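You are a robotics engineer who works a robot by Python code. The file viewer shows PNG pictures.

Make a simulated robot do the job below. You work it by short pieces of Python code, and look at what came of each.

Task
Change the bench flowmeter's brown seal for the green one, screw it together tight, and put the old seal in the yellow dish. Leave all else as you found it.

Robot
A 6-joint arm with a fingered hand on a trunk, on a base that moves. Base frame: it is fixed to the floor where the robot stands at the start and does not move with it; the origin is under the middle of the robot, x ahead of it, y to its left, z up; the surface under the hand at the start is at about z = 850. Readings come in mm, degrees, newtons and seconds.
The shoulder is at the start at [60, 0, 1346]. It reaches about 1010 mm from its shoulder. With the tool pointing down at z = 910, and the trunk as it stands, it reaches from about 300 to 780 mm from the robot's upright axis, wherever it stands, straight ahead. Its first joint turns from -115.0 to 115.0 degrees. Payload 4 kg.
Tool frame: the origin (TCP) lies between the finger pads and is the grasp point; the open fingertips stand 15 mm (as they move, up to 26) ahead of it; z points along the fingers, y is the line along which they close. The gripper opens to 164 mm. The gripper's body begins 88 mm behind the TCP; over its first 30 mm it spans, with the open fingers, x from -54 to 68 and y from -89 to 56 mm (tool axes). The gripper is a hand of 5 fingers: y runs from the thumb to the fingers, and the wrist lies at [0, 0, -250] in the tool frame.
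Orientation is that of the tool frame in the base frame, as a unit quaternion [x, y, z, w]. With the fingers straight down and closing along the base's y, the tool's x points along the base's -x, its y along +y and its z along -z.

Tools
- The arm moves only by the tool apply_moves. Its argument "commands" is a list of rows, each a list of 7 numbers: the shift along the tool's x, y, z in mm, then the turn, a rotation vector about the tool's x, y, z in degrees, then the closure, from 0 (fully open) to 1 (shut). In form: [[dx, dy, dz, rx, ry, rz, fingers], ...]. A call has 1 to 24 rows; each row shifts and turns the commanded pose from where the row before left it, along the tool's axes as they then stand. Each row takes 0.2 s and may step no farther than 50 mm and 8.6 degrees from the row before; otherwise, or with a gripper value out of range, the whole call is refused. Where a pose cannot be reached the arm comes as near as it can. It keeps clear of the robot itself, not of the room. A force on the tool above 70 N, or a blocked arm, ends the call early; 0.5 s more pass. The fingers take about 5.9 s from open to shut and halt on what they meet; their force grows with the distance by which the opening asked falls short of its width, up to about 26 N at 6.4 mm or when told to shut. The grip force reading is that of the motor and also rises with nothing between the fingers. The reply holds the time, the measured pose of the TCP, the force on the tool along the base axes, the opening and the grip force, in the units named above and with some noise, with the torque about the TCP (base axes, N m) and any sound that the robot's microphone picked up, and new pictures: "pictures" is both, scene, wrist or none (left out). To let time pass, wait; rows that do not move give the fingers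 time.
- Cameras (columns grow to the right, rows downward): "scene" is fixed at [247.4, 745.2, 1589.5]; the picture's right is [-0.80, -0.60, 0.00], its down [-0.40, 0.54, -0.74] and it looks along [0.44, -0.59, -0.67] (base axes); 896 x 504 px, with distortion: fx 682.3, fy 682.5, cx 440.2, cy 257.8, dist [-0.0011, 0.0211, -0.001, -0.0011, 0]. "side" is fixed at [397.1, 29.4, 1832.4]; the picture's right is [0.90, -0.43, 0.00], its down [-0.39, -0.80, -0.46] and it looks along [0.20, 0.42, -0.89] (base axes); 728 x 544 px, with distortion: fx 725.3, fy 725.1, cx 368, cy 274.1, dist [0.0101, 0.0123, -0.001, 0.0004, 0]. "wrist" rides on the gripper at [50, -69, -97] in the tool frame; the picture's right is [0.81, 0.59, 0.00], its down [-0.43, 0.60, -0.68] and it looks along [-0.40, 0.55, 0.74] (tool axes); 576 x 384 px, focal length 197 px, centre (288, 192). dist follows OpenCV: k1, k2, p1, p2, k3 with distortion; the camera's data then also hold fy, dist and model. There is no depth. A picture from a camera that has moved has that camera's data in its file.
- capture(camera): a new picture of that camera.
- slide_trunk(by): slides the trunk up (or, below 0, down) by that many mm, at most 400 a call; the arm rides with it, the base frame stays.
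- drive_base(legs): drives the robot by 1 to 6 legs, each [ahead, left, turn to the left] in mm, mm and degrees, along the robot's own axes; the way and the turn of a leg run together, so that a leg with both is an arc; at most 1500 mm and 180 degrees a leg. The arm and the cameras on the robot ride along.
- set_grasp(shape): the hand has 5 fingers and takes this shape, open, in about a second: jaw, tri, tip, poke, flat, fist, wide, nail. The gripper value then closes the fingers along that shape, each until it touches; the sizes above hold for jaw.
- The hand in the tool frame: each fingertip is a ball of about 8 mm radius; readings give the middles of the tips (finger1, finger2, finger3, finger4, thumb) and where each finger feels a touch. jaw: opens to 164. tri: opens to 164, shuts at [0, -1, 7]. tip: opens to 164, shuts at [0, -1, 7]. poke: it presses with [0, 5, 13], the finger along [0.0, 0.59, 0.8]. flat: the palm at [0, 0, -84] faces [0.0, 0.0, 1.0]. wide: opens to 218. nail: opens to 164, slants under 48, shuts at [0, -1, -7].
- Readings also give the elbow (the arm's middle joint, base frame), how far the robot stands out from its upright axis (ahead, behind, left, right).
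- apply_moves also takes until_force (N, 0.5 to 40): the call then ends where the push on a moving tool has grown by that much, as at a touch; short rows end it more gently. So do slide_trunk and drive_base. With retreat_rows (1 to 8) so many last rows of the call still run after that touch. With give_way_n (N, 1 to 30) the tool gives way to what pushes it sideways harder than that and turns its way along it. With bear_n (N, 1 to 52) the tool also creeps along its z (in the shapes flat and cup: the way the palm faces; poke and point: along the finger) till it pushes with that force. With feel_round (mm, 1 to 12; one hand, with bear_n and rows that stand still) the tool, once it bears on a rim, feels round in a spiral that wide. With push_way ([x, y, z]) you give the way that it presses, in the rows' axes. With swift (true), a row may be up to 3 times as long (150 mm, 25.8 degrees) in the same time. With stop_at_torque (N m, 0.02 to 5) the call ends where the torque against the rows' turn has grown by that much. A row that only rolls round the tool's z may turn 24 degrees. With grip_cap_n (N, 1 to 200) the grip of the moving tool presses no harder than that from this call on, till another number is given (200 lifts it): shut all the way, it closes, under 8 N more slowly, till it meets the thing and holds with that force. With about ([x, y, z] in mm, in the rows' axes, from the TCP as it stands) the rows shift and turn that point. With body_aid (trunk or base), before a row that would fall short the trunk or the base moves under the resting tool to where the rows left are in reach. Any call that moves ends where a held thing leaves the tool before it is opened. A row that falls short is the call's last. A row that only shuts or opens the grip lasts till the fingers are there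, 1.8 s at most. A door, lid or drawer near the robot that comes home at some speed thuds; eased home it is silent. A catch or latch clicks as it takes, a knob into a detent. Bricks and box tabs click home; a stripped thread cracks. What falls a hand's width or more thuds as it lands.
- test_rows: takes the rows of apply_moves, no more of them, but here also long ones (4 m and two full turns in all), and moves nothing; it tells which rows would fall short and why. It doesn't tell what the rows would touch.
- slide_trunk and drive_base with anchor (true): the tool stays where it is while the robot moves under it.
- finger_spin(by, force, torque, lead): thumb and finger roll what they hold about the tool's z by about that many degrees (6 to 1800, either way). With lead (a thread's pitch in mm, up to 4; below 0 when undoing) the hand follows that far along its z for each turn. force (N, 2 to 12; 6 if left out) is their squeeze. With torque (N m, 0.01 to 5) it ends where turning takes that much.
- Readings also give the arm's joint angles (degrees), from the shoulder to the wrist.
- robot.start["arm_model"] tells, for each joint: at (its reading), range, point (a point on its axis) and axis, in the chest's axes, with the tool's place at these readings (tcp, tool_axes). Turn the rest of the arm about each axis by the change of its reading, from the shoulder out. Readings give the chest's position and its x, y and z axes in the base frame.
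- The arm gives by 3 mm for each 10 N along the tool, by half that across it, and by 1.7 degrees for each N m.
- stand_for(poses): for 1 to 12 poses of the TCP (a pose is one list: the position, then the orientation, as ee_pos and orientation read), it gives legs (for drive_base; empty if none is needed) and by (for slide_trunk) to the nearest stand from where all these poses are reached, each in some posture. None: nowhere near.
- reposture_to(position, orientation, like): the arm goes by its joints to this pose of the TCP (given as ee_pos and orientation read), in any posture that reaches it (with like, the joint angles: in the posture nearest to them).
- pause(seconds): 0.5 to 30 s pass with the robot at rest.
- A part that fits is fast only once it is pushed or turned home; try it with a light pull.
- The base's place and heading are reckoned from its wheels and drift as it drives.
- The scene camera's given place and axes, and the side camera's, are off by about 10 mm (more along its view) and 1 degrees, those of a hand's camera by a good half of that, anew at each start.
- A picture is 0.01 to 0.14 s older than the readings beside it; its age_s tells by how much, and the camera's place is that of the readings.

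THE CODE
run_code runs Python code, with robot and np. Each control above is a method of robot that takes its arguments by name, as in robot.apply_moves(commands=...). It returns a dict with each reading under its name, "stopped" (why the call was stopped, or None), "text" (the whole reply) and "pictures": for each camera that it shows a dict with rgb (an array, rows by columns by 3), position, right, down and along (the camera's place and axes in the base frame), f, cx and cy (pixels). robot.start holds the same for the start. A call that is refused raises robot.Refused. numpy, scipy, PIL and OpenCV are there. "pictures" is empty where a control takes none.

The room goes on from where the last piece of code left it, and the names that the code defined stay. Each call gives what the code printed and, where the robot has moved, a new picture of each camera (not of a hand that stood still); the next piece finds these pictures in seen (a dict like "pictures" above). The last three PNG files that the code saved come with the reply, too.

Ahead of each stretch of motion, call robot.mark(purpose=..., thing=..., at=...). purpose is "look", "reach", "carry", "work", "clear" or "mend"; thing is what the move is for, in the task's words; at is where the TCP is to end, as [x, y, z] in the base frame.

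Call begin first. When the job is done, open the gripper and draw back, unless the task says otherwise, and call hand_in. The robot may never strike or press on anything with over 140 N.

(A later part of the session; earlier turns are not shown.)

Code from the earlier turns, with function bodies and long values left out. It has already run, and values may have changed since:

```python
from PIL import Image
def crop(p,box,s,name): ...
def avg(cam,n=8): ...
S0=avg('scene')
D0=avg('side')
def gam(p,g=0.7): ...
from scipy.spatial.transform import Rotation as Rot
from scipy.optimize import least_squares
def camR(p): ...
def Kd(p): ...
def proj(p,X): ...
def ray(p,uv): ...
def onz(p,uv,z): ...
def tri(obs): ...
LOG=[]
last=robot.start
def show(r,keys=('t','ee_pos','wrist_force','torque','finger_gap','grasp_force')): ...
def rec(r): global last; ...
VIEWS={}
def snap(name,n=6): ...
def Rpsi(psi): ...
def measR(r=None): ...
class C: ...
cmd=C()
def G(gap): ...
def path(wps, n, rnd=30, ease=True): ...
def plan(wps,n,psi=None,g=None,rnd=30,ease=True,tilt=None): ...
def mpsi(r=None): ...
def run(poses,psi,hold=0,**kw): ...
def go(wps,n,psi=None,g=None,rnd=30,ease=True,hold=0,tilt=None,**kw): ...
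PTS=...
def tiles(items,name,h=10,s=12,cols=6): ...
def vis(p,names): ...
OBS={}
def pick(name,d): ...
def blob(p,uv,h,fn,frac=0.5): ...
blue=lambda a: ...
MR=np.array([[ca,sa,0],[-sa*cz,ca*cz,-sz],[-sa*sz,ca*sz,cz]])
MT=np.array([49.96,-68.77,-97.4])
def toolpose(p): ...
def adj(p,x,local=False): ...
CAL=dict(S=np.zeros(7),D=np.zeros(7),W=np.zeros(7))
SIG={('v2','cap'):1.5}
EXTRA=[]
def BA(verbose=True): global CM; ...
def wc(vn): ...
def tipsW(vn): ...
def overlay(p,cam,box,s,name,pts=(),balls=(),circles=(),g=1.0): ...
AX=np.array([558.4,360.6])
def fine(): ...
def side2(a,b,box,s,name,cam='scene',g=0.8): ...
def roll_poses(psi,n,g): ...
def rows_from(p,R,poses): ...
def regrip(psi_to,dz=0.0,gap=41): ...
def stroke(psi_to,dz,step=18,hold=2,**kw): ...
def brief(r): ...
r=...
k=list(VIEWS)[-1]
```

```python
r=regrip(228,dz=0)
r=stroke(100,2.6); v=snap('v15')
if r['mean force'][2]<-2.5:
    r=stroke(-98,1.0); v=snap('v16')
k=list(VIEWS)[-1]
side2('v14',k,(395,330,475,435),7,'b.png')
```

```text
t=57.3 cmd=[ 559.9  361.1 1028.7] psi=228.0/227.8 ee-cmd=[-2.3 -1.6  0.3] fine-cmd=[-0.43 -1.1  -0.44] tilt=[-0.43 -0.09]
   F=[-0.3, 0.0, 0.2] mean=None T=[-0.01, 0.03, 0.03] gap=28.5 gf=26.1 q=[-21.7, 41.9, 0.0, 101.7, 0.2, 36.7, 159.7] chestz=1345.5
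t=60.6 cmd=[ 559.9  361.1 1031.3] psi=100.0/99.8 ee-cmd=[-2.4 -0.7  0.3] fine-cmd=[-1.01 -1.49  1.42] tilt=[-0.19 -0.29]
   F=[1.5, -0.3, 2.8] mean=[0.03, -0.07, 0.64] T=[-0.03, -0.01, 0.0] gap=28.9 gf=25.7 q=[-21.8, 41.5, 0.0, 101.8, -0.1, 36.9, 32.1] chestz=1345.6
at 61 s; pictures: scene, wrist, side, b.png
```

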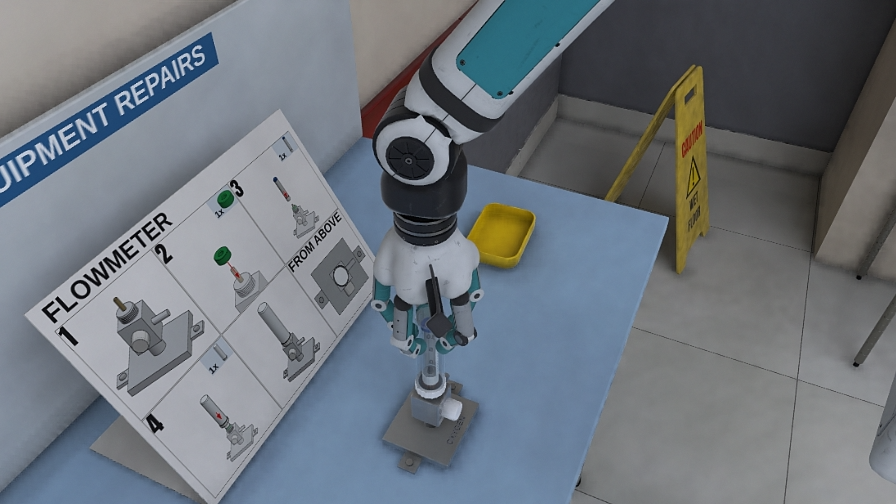

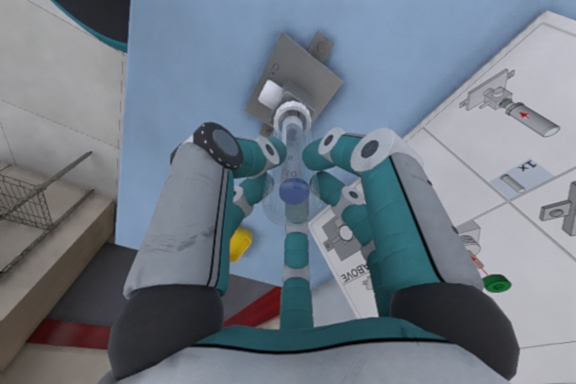

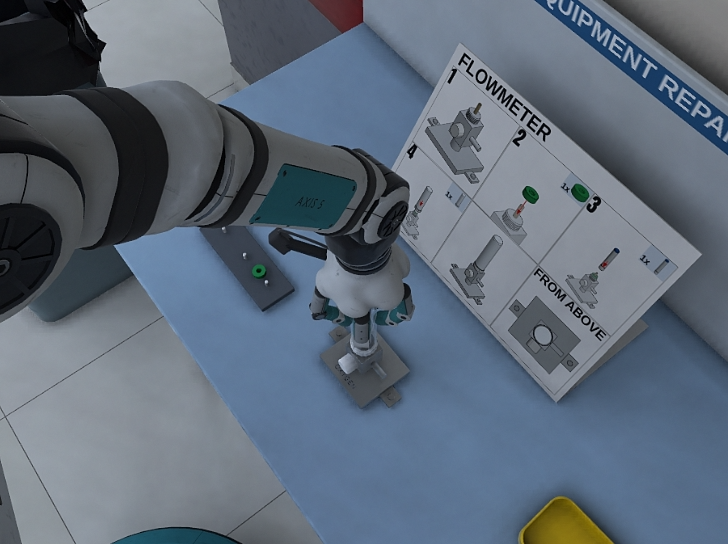

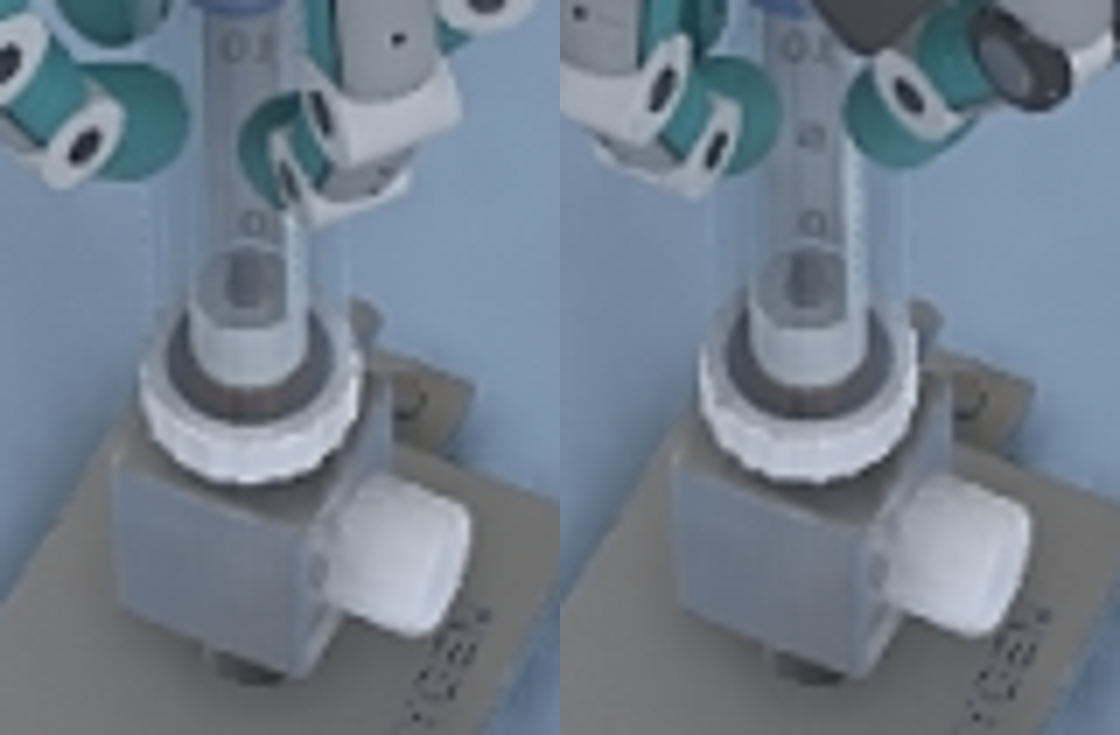

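```python
robot.mark(purpose='carry',thing='flowmeter cover',at=[545,160,956])
r=go([cmd.p+[0,0,22]],5,ease=False,until_force=8); v=snap('v16')
side2('v15','v16',(395,330,475,435),7,'b.png')
```

```text
t=62.1 cmd=[ 559.9  361.1 1053.3] psi=100.0/99.8 ee-cmd=[-0.9 -0.4  0.8] fine-cmd=[-1.62 -0.39  1.09] tilt=[-0.22 -0.2 ]
   F=[0.1, 0.1, -1.2] mean=None T=[-0.01, -0.01, 0.03] gap=29.1 gf=26.3 q=[-21.8, 39.1, 0.0, 102.0, 0.0, 39.1, 32.0] chestz=1345.5
at 62 s; pictures: scene, wrist, side, b.png
```

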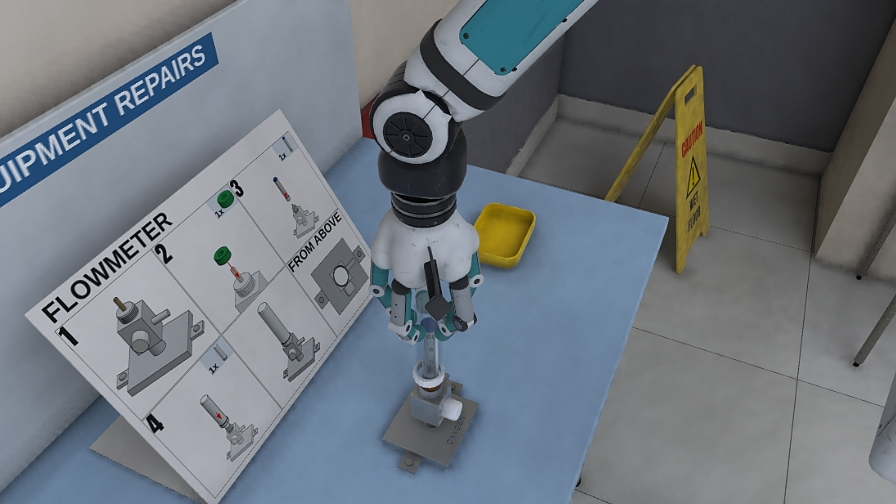

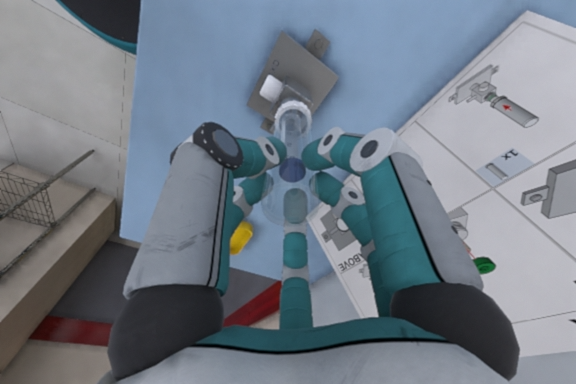

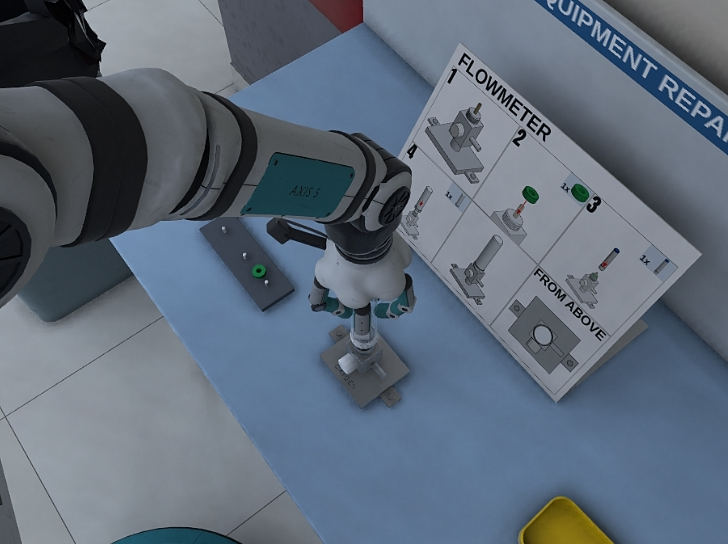

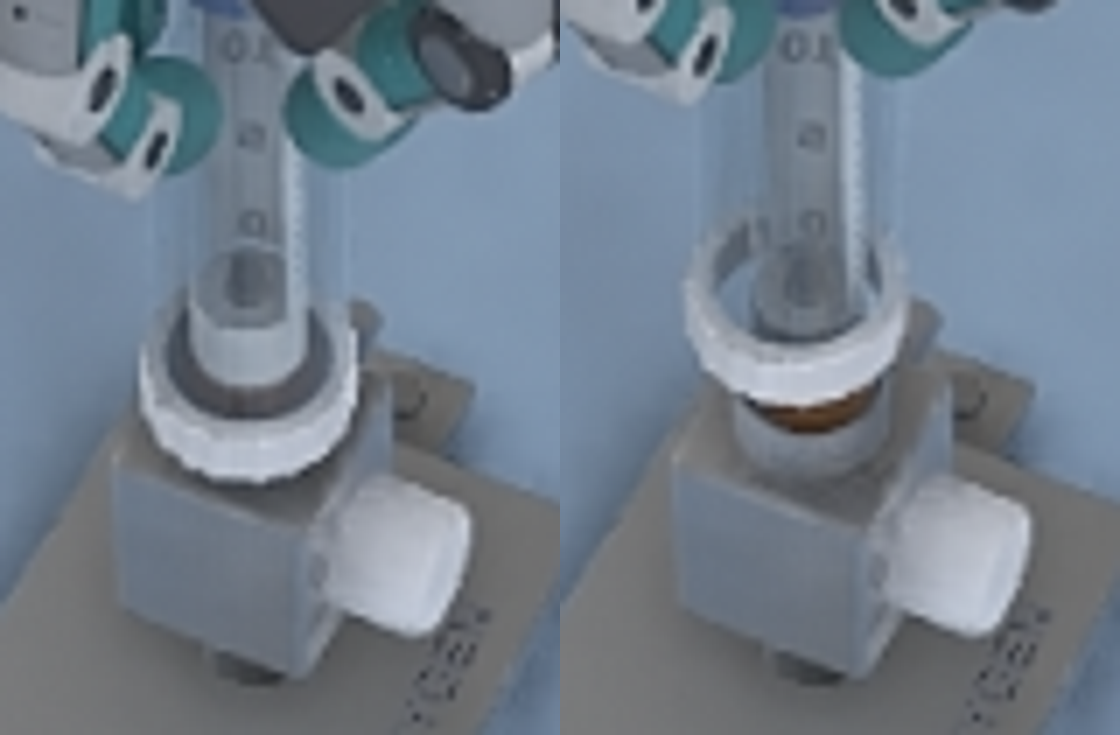

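```python
S=CM['S']
def ring(c,r,n=72): th=np.linspace(0,2*np.pi,n,endpoint=False); return np.array(c,float)+r*np.stack([np.cos(th),np.sin(th),0*th],1)
for z in (915,920,925,930,940,945,950,955): print(z,proj(S,ring([*AX,z],18.5))[:,1].max(),proj(S,ring([*AX,z],13))[:,1].max())
x,y=cmd.p[0]-1.4,cmd.p[1]-1.0
r=go([[x,y,1075],[x,y,1195],[545,160,1150],[545,160,975]],24,rnd=35); v=snap('v17')
overlay(v['scene'],CM['S'],(470,200,600,370),6,'a.png',circles=[([543,159,850],18.5),([543,159,869],18.5)])
```

```text
915 406.62041960060316 402.78033814500765
920 404.1387076909596 400.294982917991
925 401.6361235416033 397.78882671767616
930 399.11240098144754 395.2616056623305
940 394.0004533241538 390.1428911557846
945 391.4116729782957 387.55084735644516
950 388.8006435276661 384.93663781303985
955 386.1670753048869 382.29997548074664
t=67.3 cmd=[545. 160. 975.] psi=100.0/99.8 ee-cmd=[-2.8 -1.   0.2] fine-cmd=[-1.77 -1.01 -0.83] tilt=[-0.17 -0.14]
   F=[0.3, 0.3, -1.5] mean=None T=[0.0, 0.02, -0.01] gap=29.3 gf=25.8 q=[0.1, 43.7, 0.0, 110.7, -0.2, 25.8, 10.3] chestz=1345.2
at 67 s; pictures: scene, wrist, side, a.png
```

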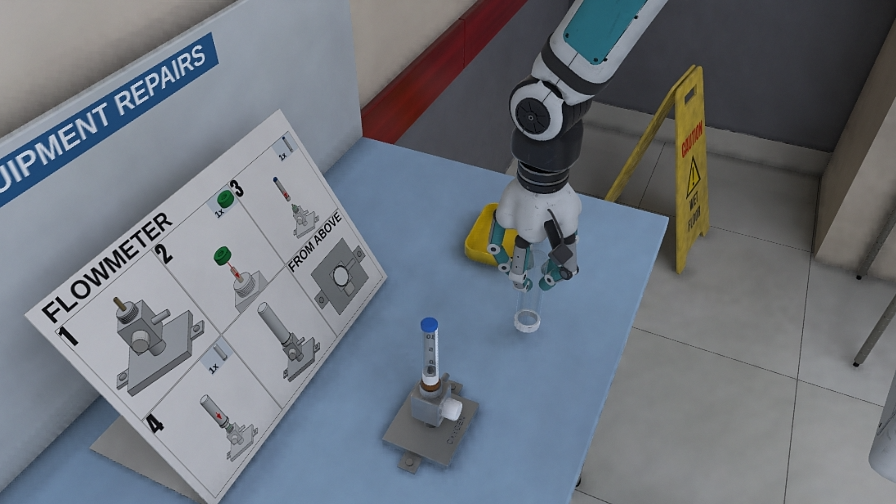

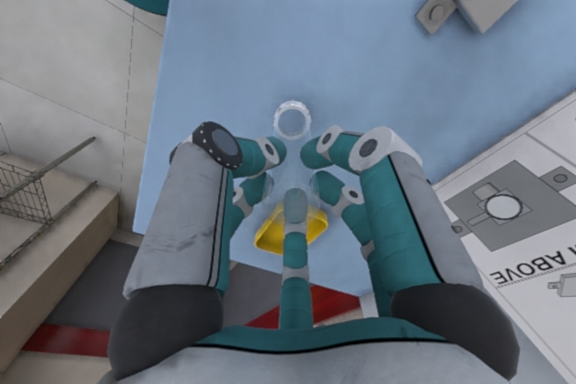

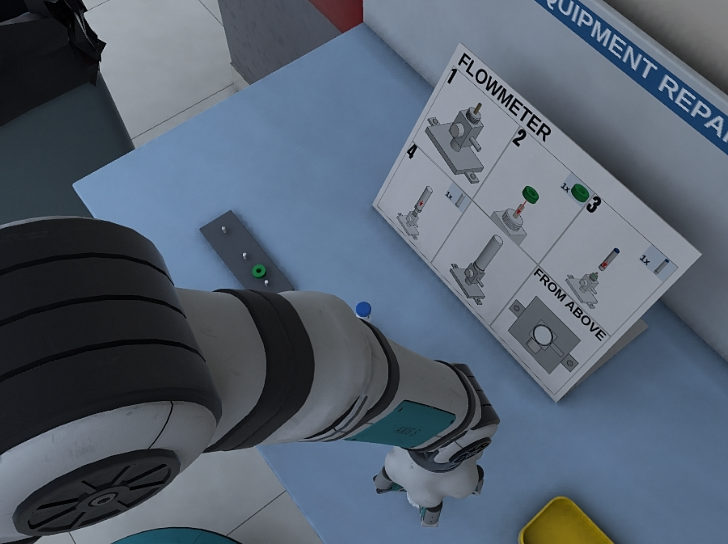

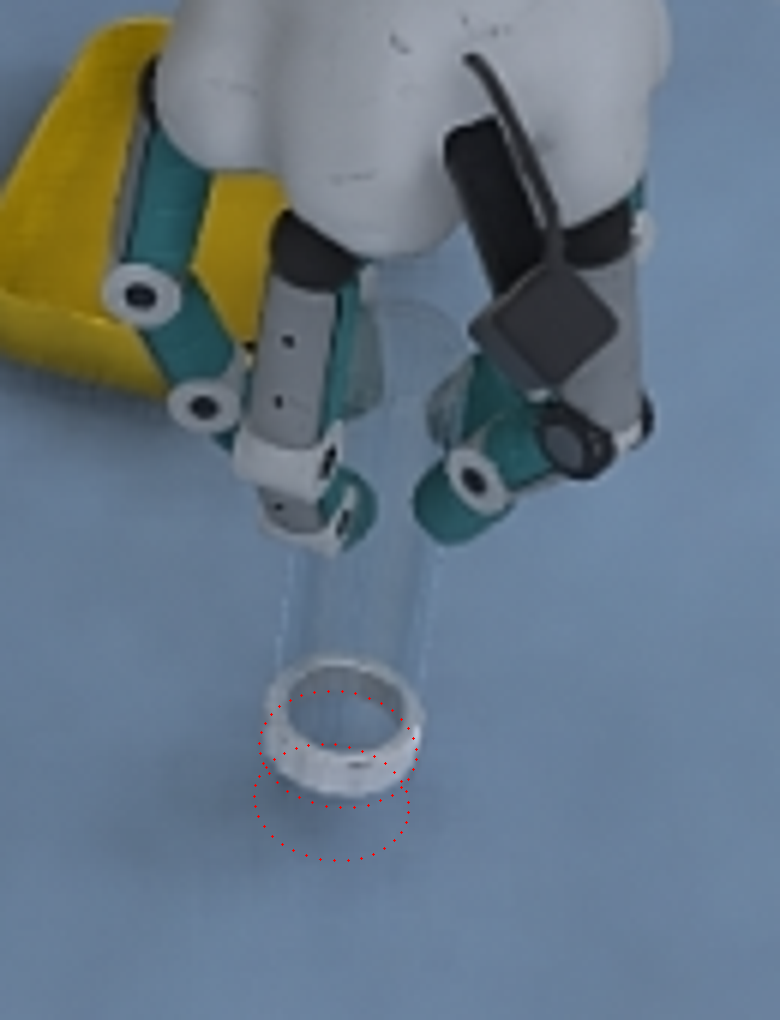

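```python
def mpos(): return (np.array(last['ee_pos'])+LOG[-1]['fine'][0])/2
def syncz():
    cmd.p[2]=mpos()[2]; LOG[-1]['cmd']=(cmd.p.copy(),cmd.psi)
r=go([[545,160,959],[545,160,948]],14,ease=False,until_force=3)
if r['stopped']: syncz()
print(mpos())
```

```text
STOPPED: stopped in row 14: the force on the tool changed by as much as was asked; the commanded pose now lies on the row's line, as far along as the tool got
  >> stopped in row 14: the force on the tool changed by as much as was asked; the commanded pose now lies on the row's line, as far along as the tool got
t=70.8 cmd=[545. 160. 948.] psi=100.0/99.8 ee-cmd=[-1.5 -2.5  2.5] fine-cmd=[-0.94 -0.83  3.47] tilt=[-0.21 -0.09]
   F=[1.7, 0.4, -0.2] mean=None T=[0.03, -0.02, 0.03] gap=29.5 gf=26.2 q=[0.3, 47.2, 0.0, 109.2, -0.3, 23.7, 10.2] chestz=1345.2
[543.78 158.34 950.99]
at 71 s; pictures: scene, wrist, side
```

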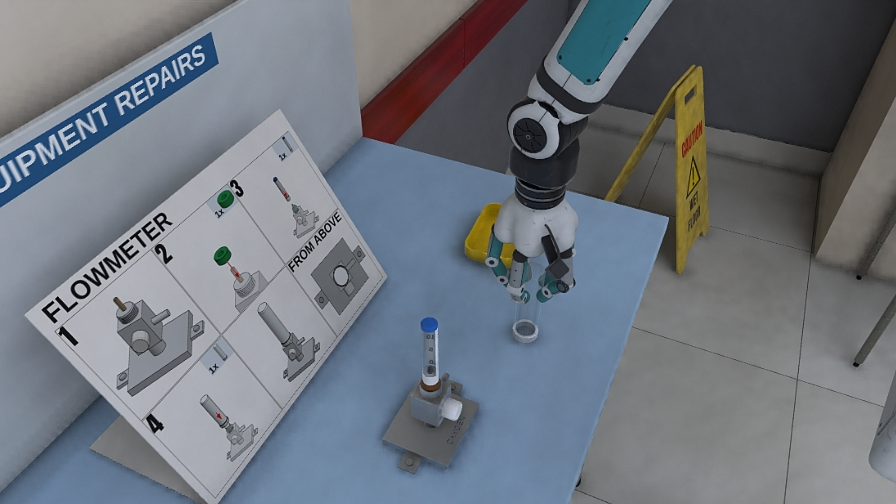

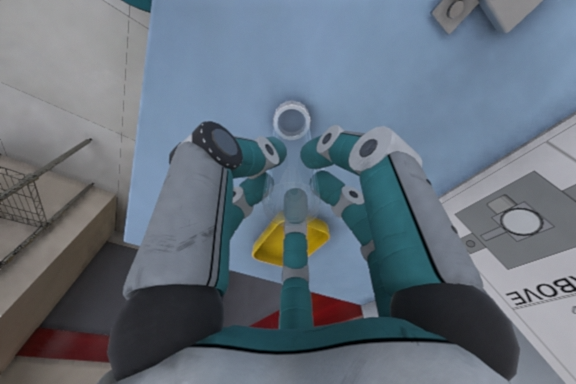

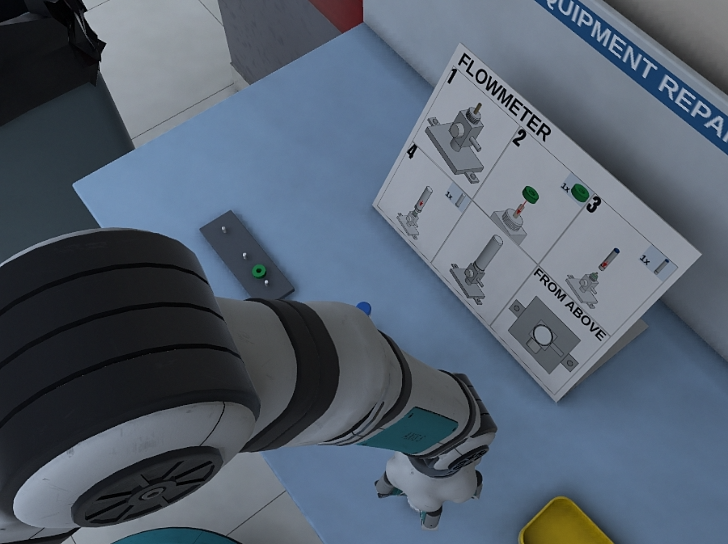

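```python
v=snap('v18'); COVER=dict(p=cmd.p.copy(),psi=cmd.psi)
D=CM['D']
PTS['p2']=onz(D,(190+491/9,200+493/9),PTS['p1'][2]);PTS['p3']=onz(D,(190+688/9,200+737/9),PTS['p1'][2])
it=[]
for vn,ns in dict(v4=['C','D','s1','s2','r1','r2','r4','p1','p2','g'],v9=['C','D','r1','r2','r4','p1','p2','p3','g'],v6=['B','C','s1','k2'],v7=['A','B','D','s1','s2','k1','k3','r4','g','p1','p2','p3','r1']).items():
    p=wc(vn); it+=[(vn+':'+n,p,uv) for n,uv in vis(p,ns)]
tiles(it,'a.png')
it=[]
for vn,ns in dict(v8=['A','C','D','s1','s2','k1','t2'],v10=['A','B','C','D','k1','k2','k3','k4'],v13=['A','B','D','k1','r4','r1','g','p1'],v15=['A','B','C','k1','t1'],v17=['A','s2','t1']).items():
    p=wc(vn); it+=[(vn+':'+n,p,uv) for n,uv in vis(p,ns)]
tiles(it,'b.png')
```

```text
at 71 s; pictures: a.png, b.png
```

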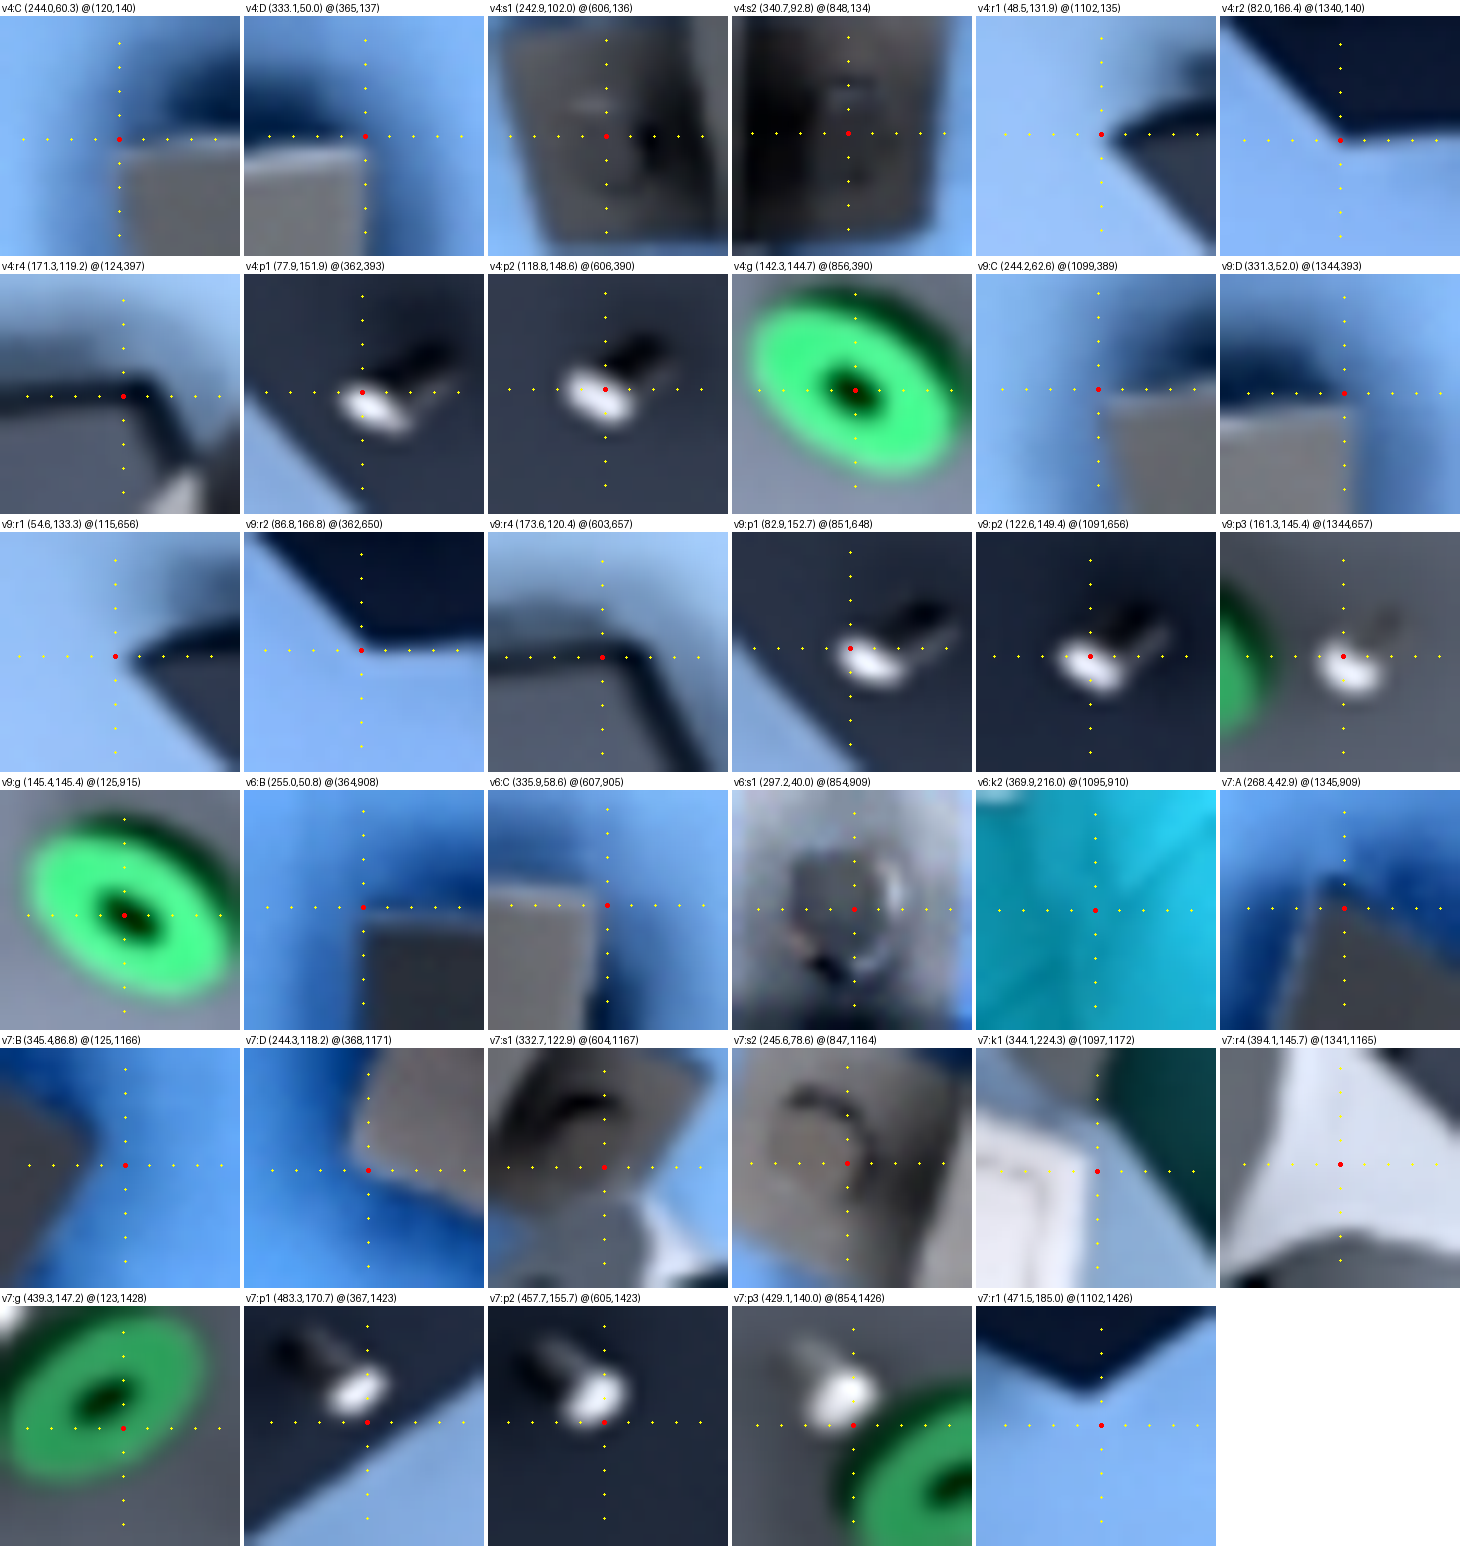

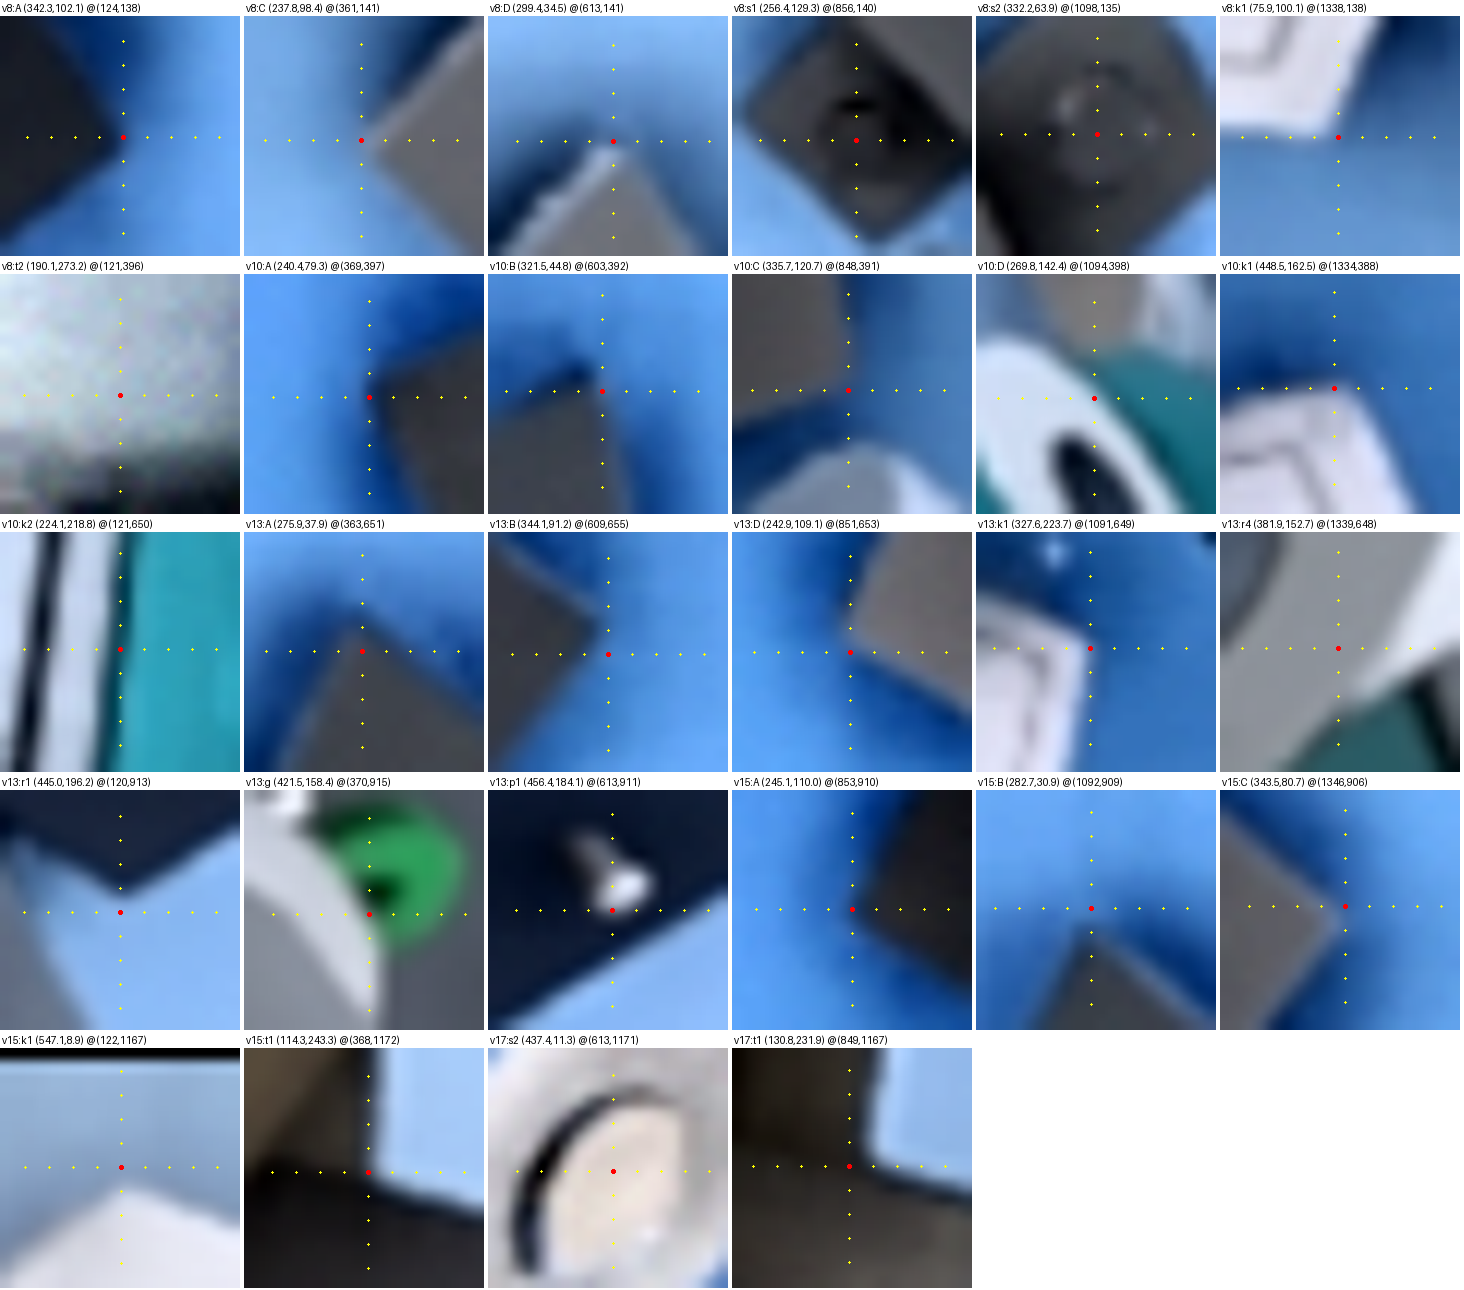

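```python
pick('a.png',{'v4:C':(122,152),'v4:D':(366,147),'v4:r1':(1108,146),'v4:r2':(1342,147),'v4:r4':(135,403),'v4:p1':(375,411),'v4:p2':(600,397),'v4:g':(853,391),
'v9:C':(1106,403),'v9:D':(1358,407),'v9:r1':(131,665),'v9:r2':(367,654),'v9:r4':(615,661),'v9:p1':(870,664),'v9:p2':(1091,667),'v9:p3':(1350,671),'v9:g':(127,916),
'v6:B':(362,918),'v6:C':(599,893),'v6:s1':(843,903),'v7:A':(1318,886),'v7:B':(103,1135),'v7:D':(348,1160),'v7:s1':(584,1148),'v7:s2':(818,1148),'v7:k1':(1092,1152),'v7:g':(106,1400),'v7:p1':(358,1392),'v7:p2':(597,1399),'v7:p3':(842,1400),'v7:r1':(1085,1398)})
pick('b.png',{'v8:A':(126,145),'v8:C':(371,146),'v8:D':(612,141),'v8:k1':(1330,138),'v10:A':(366,378),'v10:B':(602,378),'v10:C':(848,384),'v10:k1':(1347,384),'v13:A':(352,616),'v13:B':(606,620),'v13:D':(847,636),'v13:k1':(1095,640),'v13:r1':(124,899),'v13:p1':(623,890),'v15:A':(861,914),'v15:B':(1088,922),'v15:C':(1341,912),'v15:k1':(122,1181),'v15:t1':(374,1187),'v17:t1':(868,1162),'v17:s2':(615,1184)})
OBS['D','p2']=np.array((190+491/9,200+493/9));OBS['D','p3']=np.array((190+688/9,200+737/9))
print('ee-fine',np.mean([np.array(l['ee_pos'])-l['fine'][0] for l in LOG if 'fine' in l],0),np.std([np.array(l['ee_pos'])-l['fine'][0] for l in LOG if 'fine' in l],0))
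def camfrom(p,t,R):
    q=dict(p); Rm=R.as_matrix(); q['position']=t+Rm@MT; q['right'],q['down'],q['along']=MR@Rm.T; return q
def nompose(vn):
    t,R=toolpose(VIEWS[vn]['wrist']); r=VIEWS[vn]['r']; return (t+np.array(r['ee_pos']))/2, Rot.concatenate([R,measR(r)]).mean()
def cmdof(vn):
    for l in LOG:
        if l['t']==VIEWS[vn]['r']['t'] and 'cmd' in l: return l['cmd']
POSE={}
def BA(verbose=True):
    names=sorted({k[1] for k in OBS}); vs=sorted({k[0] for k in OBS}-{'S','D'},key=lambda s:int(s[1:])); NP={v:nompose(v) for v in vs}
    grp={v:[k[1] for k in OBS if k[0]==v] for v in vs+['S','D']}; UV={v:np.array([OBS[v,n] for n in grp[v]]) for v in grp}; SG={v:np.array([[SIG.get((v,n),0.3)] for n in grp[v]]) for v in grp}
    def unpack(x):
        c=dict(S=x[:7],D=x[7:14],W=x[14:21]); e={v:x[21+6*i:27+6*i] for i,v in enumerate(vs)}; o=21+6*len(vs)
        return c,e,{n:x[o+3*i:o+3*i+3] for i,n in enumerate(names)}
    def pose(v,e): return NP[v][0]+e[v][:3],Rot.from_rotvec(np.radians(e[v][3:]))*NP[v][1]
    cache={}
    def cams(c,e):
        d={}
        for v in ['S','D']+vs:
            key=(v,c[v].tobytes()) if v in 'SD' else (v,c['W'].tobytes(),e[v].tobytes())
            if key not in cache: cache[key]=adj({'S':S0,'D':D0}[v],c[v]) if v in 'SD' else adj(camfrom(VIEWS[v]['wrist'],*pose(v,e)),c['W'])
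            d[v]=cache[key]
        return d
    def f(x):
        c,e,X=unpack(x); cm=cams(c,e); res=[((proj(cm[v],[X[n] for n in grp[v]])-UV[v])/SG[v]).ravel() for v in grp]
        res+=[c['S']/[7,7,12,.8,.8,.8,.3],c['D']/[7,7,12,.8,.8,.8,.3],c['W']/[4,4,6,.5,.5,.5,.5]]+[e[v]/[.7,.7,.7,.09,.09,.09] for v in vs]
        for g in (['A','B','C','D'],['r1','r2','r3','r4'],['t1','t2','t3'],['k1','k2'],['k3','k4'],['s1','s2'],['p1','p2','p3']):
            z=np.array([X[n][2] for n in g if n in X]); res.append((z-z.mean())/0.3)
        for fn in EXTRA: res.append(np.ravel(fn(c,cm,X)))
        return np.concatenate(res)
    x0=np.r_[CAL['S'],CAL['D'],CAL['W'],np.zeros(6*len(vs)),np.ravel([PTS[n] for n in names])]
    s=least_squares(f,x0,loss='soft_l1',f_scale=2,max_nfev=25,ftol=1e-5); c,e,X=unpack(s.x); CAL.update(c); PTS.update(X)
    sd=np.sqrt(np.diag(np.linalg.pinv(s.jac.T@s.jac))); cs,es,Xs=unpack(sd); cm=cams(c,e)
    global CM; CM=cm
    for v in vs: POSE[v]=pose(v,e)
    print('cost',s.cost,len(s.fun)-len(s.x))
    if verbose:
        for k in c: print(k,c[k],'+-',cs[k])
        for v in e: print(v,e[v],POSE[v][0],(POSE[v][0]-cmdof(v)[0],cmdof(v)[1]) if cmdof(v) else '',POSE[v][1].apply([0,0,1])[:2]*57.3)
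        for n in X: print(n,X[n],Xs[n])
    print({k:np.round(proj(cm[k[0]],X[k[1]])-uv,1) for k,uv in OBS.items() if np.abs(proj(cm[k[0]],X[k[1]])-uv).max()>0.7})
BA(); print(np.mean([PTS[k] for k in 'ABCD'],0))
```

```text
ee-fine [-0.76  0.52  0.22] [1.02 1.11 0.95]
cost 63.22079315357987 165
S [ 0.31 -2.08 -4.28  0.2   0.57 -0.02 -0.14] +- [2.14 1.95 3.41 0.08 0.14 0.13 0.28]
D [  5.04   2.72 -10.46  -0.43  -0.06  -0.08  -0.07] +- [2.36 2.32 4.19 0.12 0.13 0.14 0.29]
W [-4.83  2.39  0.8   0.16 -0.11 -0.15 -0.04] +- [0.41 1.04 1.15 0.09 0.11 0.11 0.24]
v1 [ 0.14  0.09 -0.53  0.   -0.01  0.02] [ 499.32   57.91 1162.09]  [-0.04 -0.09]
v2 [-0.41 -0.1   0.18 -0.02  0.02  0.05] [ 531.06  249.77 1141.92] (array([-0.94, -0.23,  1.92]), 114) [-0.16 -0.05]
v3 [-0.08 -0.44  0.4   0.01 -0.03 -0.02] [ 550.04  356.3  1086.03] (array([-0.96, -0.7 ,  1.03]), 228) [-0.06 -0.2 ]
v4 [ 0.96 -0.02 -0.42 -0.05 -0.05 -0.01] [ 556.08  360.52 1018.88] (array([-2.22, -0.28, -0.12]), 228) [-0.03 -0.2 ]
v6 [-0.04 -0.46  0.41 -0.01 -0.   -0.07] [ 557.83  361.4  1018.6 ] (array([-2.07,  0.6 , -1.  ]), 128) [-0.41  0.  ]
v7 [-0.13  1.1   0.11  0.17 -0.   -0.18] [ 556.1   359.8  1019.67] (array([-3.8 , -1.3 , -1.13]), 17) [-0.23 -0.13]
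v8 [-0.12 -0.03 -0.24 -0.01  0.01  0.06] [ 558.63  358.69 1020.67] (array([-1.27, -2.41, -1.93]), -98) [-0.07 -0.09]
v9 [ 0.43  0.13 -0.39  0.04 -0.01  0.02] [ 558.67  359.86 1022.43] (array([-1.23, -1.24, -0.17]), 228) [-0.04  0.17]
v10 [-0.05 -0.03 -0.3  -0.03  0.01  0.04] [ 556.7   360.39 1023.29] (array([-3.2 , -0.71, -1.91]), 62) [-0.31 -0.25]
v13 [ 0.27  0.46  0.2   0.02 -0.   -0.02] [ 557.52  359.04 1027.52] (array([-2.38, -2.06, -0.68]), 10) [0.02 0.03]
v15 [-0.72 -0.45  0.05  0.04  0.04  0.03] [ 557.47  359.56 1032.21] (array([-2.43, -1.54,  0.91]), 100) [-0.19 -0.22]
v17 [-0.19 -0.    0.55 -0.06  0.02  0.04] [542.53 158.99 975.24] (array([-2.47, -1.01,  0.24]), 100) [-0.27 -0.2 ]
A [524.48 302.48 858.33] [0.3  0.29 1.28]
B [504.18 398.79 858.19] [0.37 0.39 1.28]
C [590.86 416.84 857.96] [0.38 0.4  1.27]
D [611.16 321.09 858.37] [0.32 0.32 1.28]
cap [ 557.19  360.32 1040.64] [0.41 0.37 1.42]
g [476.39 562.51 866.79] [0.75 0.99 1.39]
k1 [687.02 600.89 855.  ] [0.96 1.08 1.29]
k2 [774.86 189.99 855.06] [0.87 0.8  1.28]
k3 [ 833.85  632.85 1114.57] [1.45 1.26 1.54]
k4 [ 922.15  221.93 1114.89] [1.37 1.17 1.5 ]
p1 [454.63 655.56 869.92] [0.96 1.31 1.31]
p2 [466.93 596.42 869.86] [0.83 1.09 1.32]
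p3 [479.22 537.62 869.96] [0.69 0.9  1.33]
r1 [477.68 688.01 859.6 ] [1.02 1.43 1.31]
r2 [420.56 677.19 859.48] [1.09 1.44 1.31]
r3 [456.56 501.66 859.51] [0.76 0.94 1.34]
r4 [514.64 514.57 859.45] [0.63 0.78 1.32]
s1 [545.1  420.44 855.85] [0.43 0.44 1.35]
s2 [569.83 299.21 855.87] [0.39 0.38 1.38]
t1 [ 484.55 -215.37  849.93] [1.5  2.4  0.81]
t2 [261.15 855.53 849.97] [1.73 2.22 0.81]
t3 [1079.55  -91.86  849.91] [2.17 1.8  0.69]
{}
[557.67 359.8  858.21]
at 71 s; pictures: none, as the robot has not moved
```

```python
OFF=np.array([-2.3,-1.0,0]); cmd.p=cmd.p+OFF; COVER['p']=COVER['p']+OFF
cmd.R=Rot.from_rotvec(np.radians([-0.12,0.2,0]))*cmd.R
AX=np.array([557.5,359.9]); S=CM['S']; D=CM['D']
sc=avg('scene',16)
a=overlay(sc,S,(405,310,455,425),10,None,g=0.8)
b=overlay(sc,S,(405,310,455,425),10,None,circles=[([*AX,922],13),([*AX,932],13),([*AX,939],11),([*AX,1043],9)],g=0.8)
o=Image.new('RGB',(1000,1150));o.paste(a,(0,0));o.paste(b,(500,0));o.save('a.png')
g=PTS['g']
overlay(VIEWS['v9']['wrist'],CM['v9'],(105,120,185,170),12,'b.png',circles=[(g,10),(g,3.5),(PTS['p2'],2.5),(PTS['p3'],2.5),([g[0],g[1],859.5],10)])
overlay(D0,D,(235,245,285,295),16,'c.png',circles=[(g,10),(g,3.5),(PTS['p2'],2.5),([g[0],g[1],859.5],10)],g=0.7)
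```

```text
at 71 s; pictures: a.png, b.png, c.png
```

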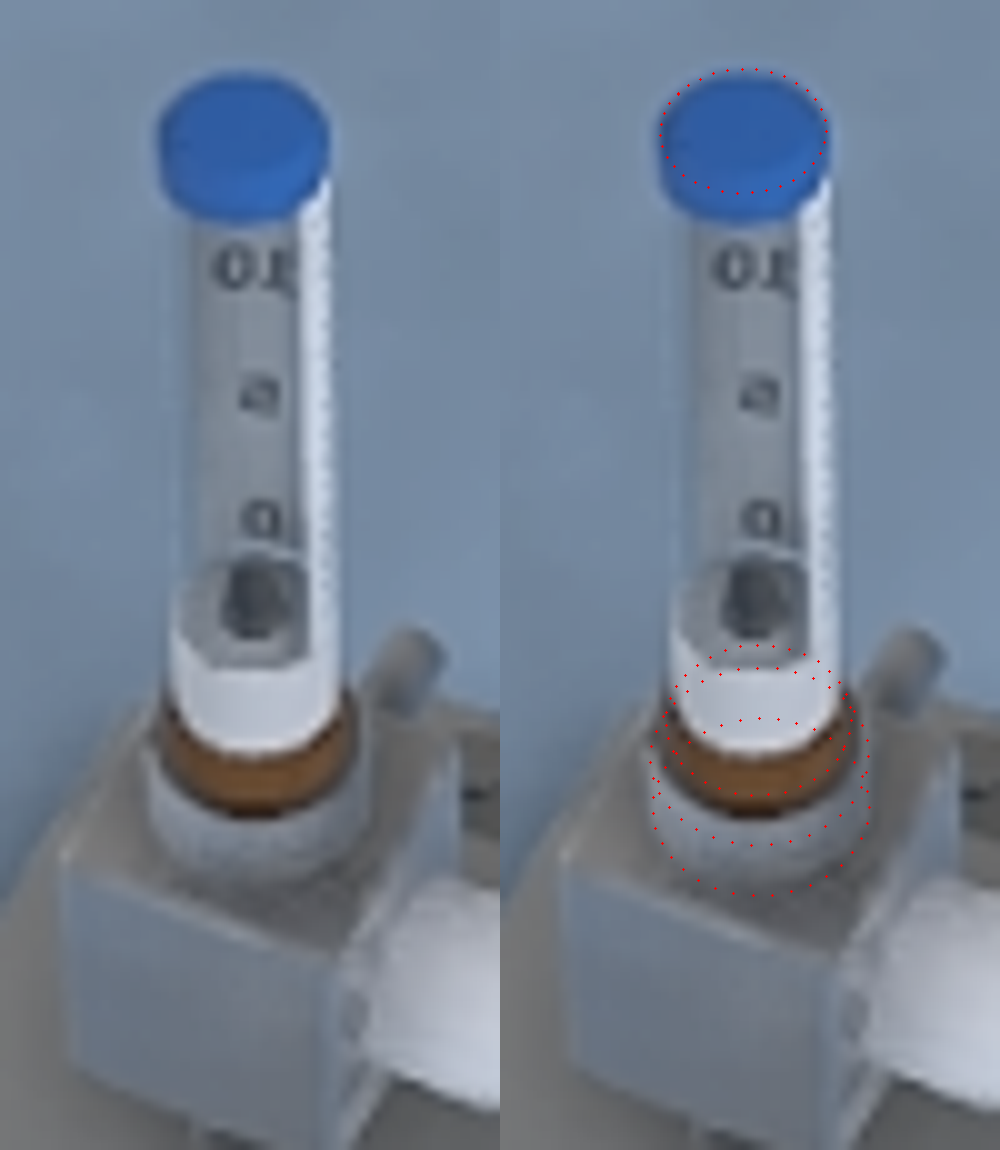

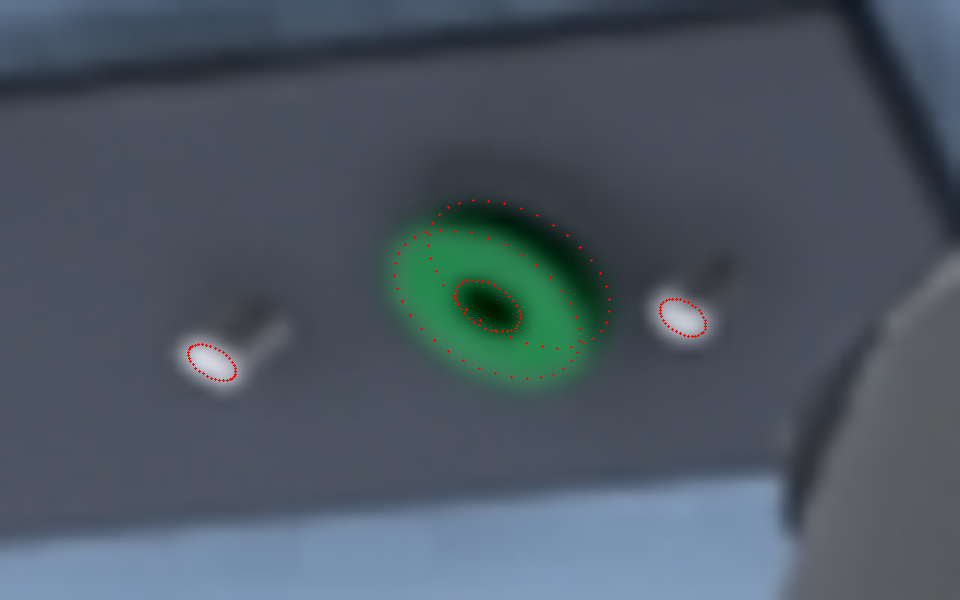

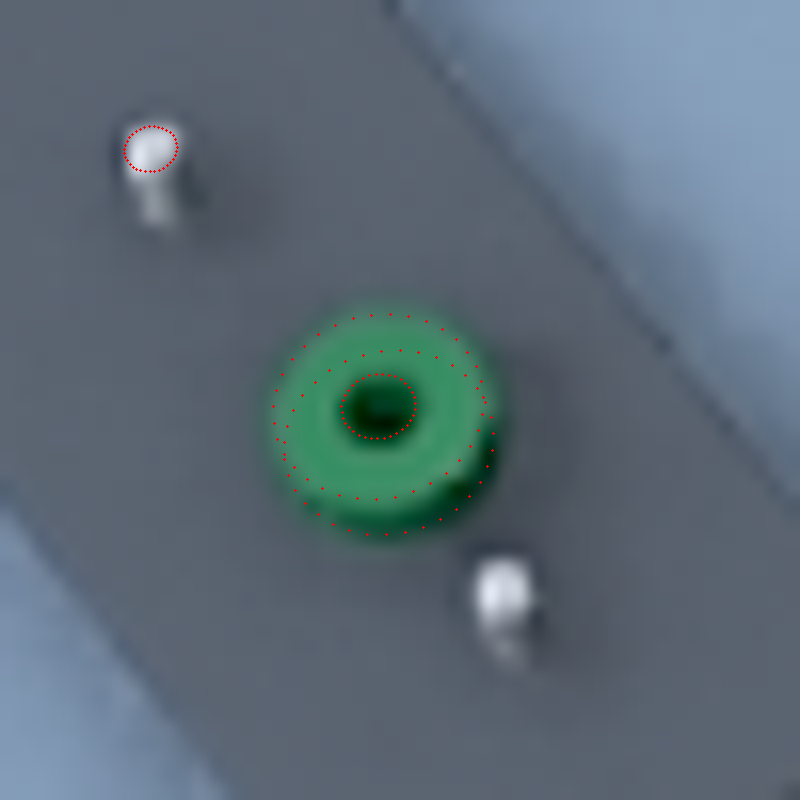

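```python
robot.mark(purpose='clear',thing='flowmeter cover',at=[cmd.p[0],cmd.p[1],1020])
r=run([(cmd.p.copy(),cmd.R,G(46))],cmd.psi)
robot.mark(purpose='reach',thing='flowmeter inner tube',at=[*AX,1022])
poses,ps=plan([[cmd.p[0],cmd.p[1],1060],[*AX,1125],[*AX,1022]],18,psi=35,rnd=45)
poses=[(p,R,G(46) if i<6 else G(30)) for i,(p,R,g) in enumerate(poses)]
r=run(poses,ps); v=snap('v19')
def wc(vn): return adj(camfrom(VIEWS[vn]['wrist'],*(POSE[vn] if vn in POSE else nompose(vn))),CAL['W'])
t,R=nompose('v19')
overlay(v['wrist'],wc('v19'),(220,70,370,250),5,'a.png',circles=[([*AX,1042.5],9),([*AX,942.5],11)],pts=[t+R.apply([0,0,-20.5])])
overlay(v['scene'],S,(380,230,560,420),5,'b.png',circles=[([*COVER['p'][:2],850],18.5)])
```

```text
t=72.3 cmd=[542.7  159.   950.99] psi=100.0/99.8 ee-cmd=[ 0.7  -1.6  -0.49] fine-cmd=[1.26 0.08 0.48] tilt=[-0.21 -0.08]
   F=[0.4, -0.8, 0.1] mean=[0.17, 0.16, 0.4] T=[-0.03, 0.03, -0.01] gap=46.0 gf=0.0 q=[0.3, 47.2, 0.0, 109.3, -0.3, 23.7, 10.2] chestz=1345.2
t=76.3 cmd=[ 557.5  359.9 1022. ] psi=35.0/35.0 ee-cmd=[-0.1  0.8 -1.8] fine-cmd=[-0.36  0.07 -1.56] tilt=[0.17 0.2 ]
   F=[-0.9, 0.4, -0.3] mean=None T=[0.0, -0.02, -0.01] gap=29.2 gf=0.1 q=[-21.7, 42.7, 0.0, 102.0, 0.5, 35.0, -33.3] chestz=1346.0
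at 76 s; pictures: scene, wrist, side, a.png, b.png
```

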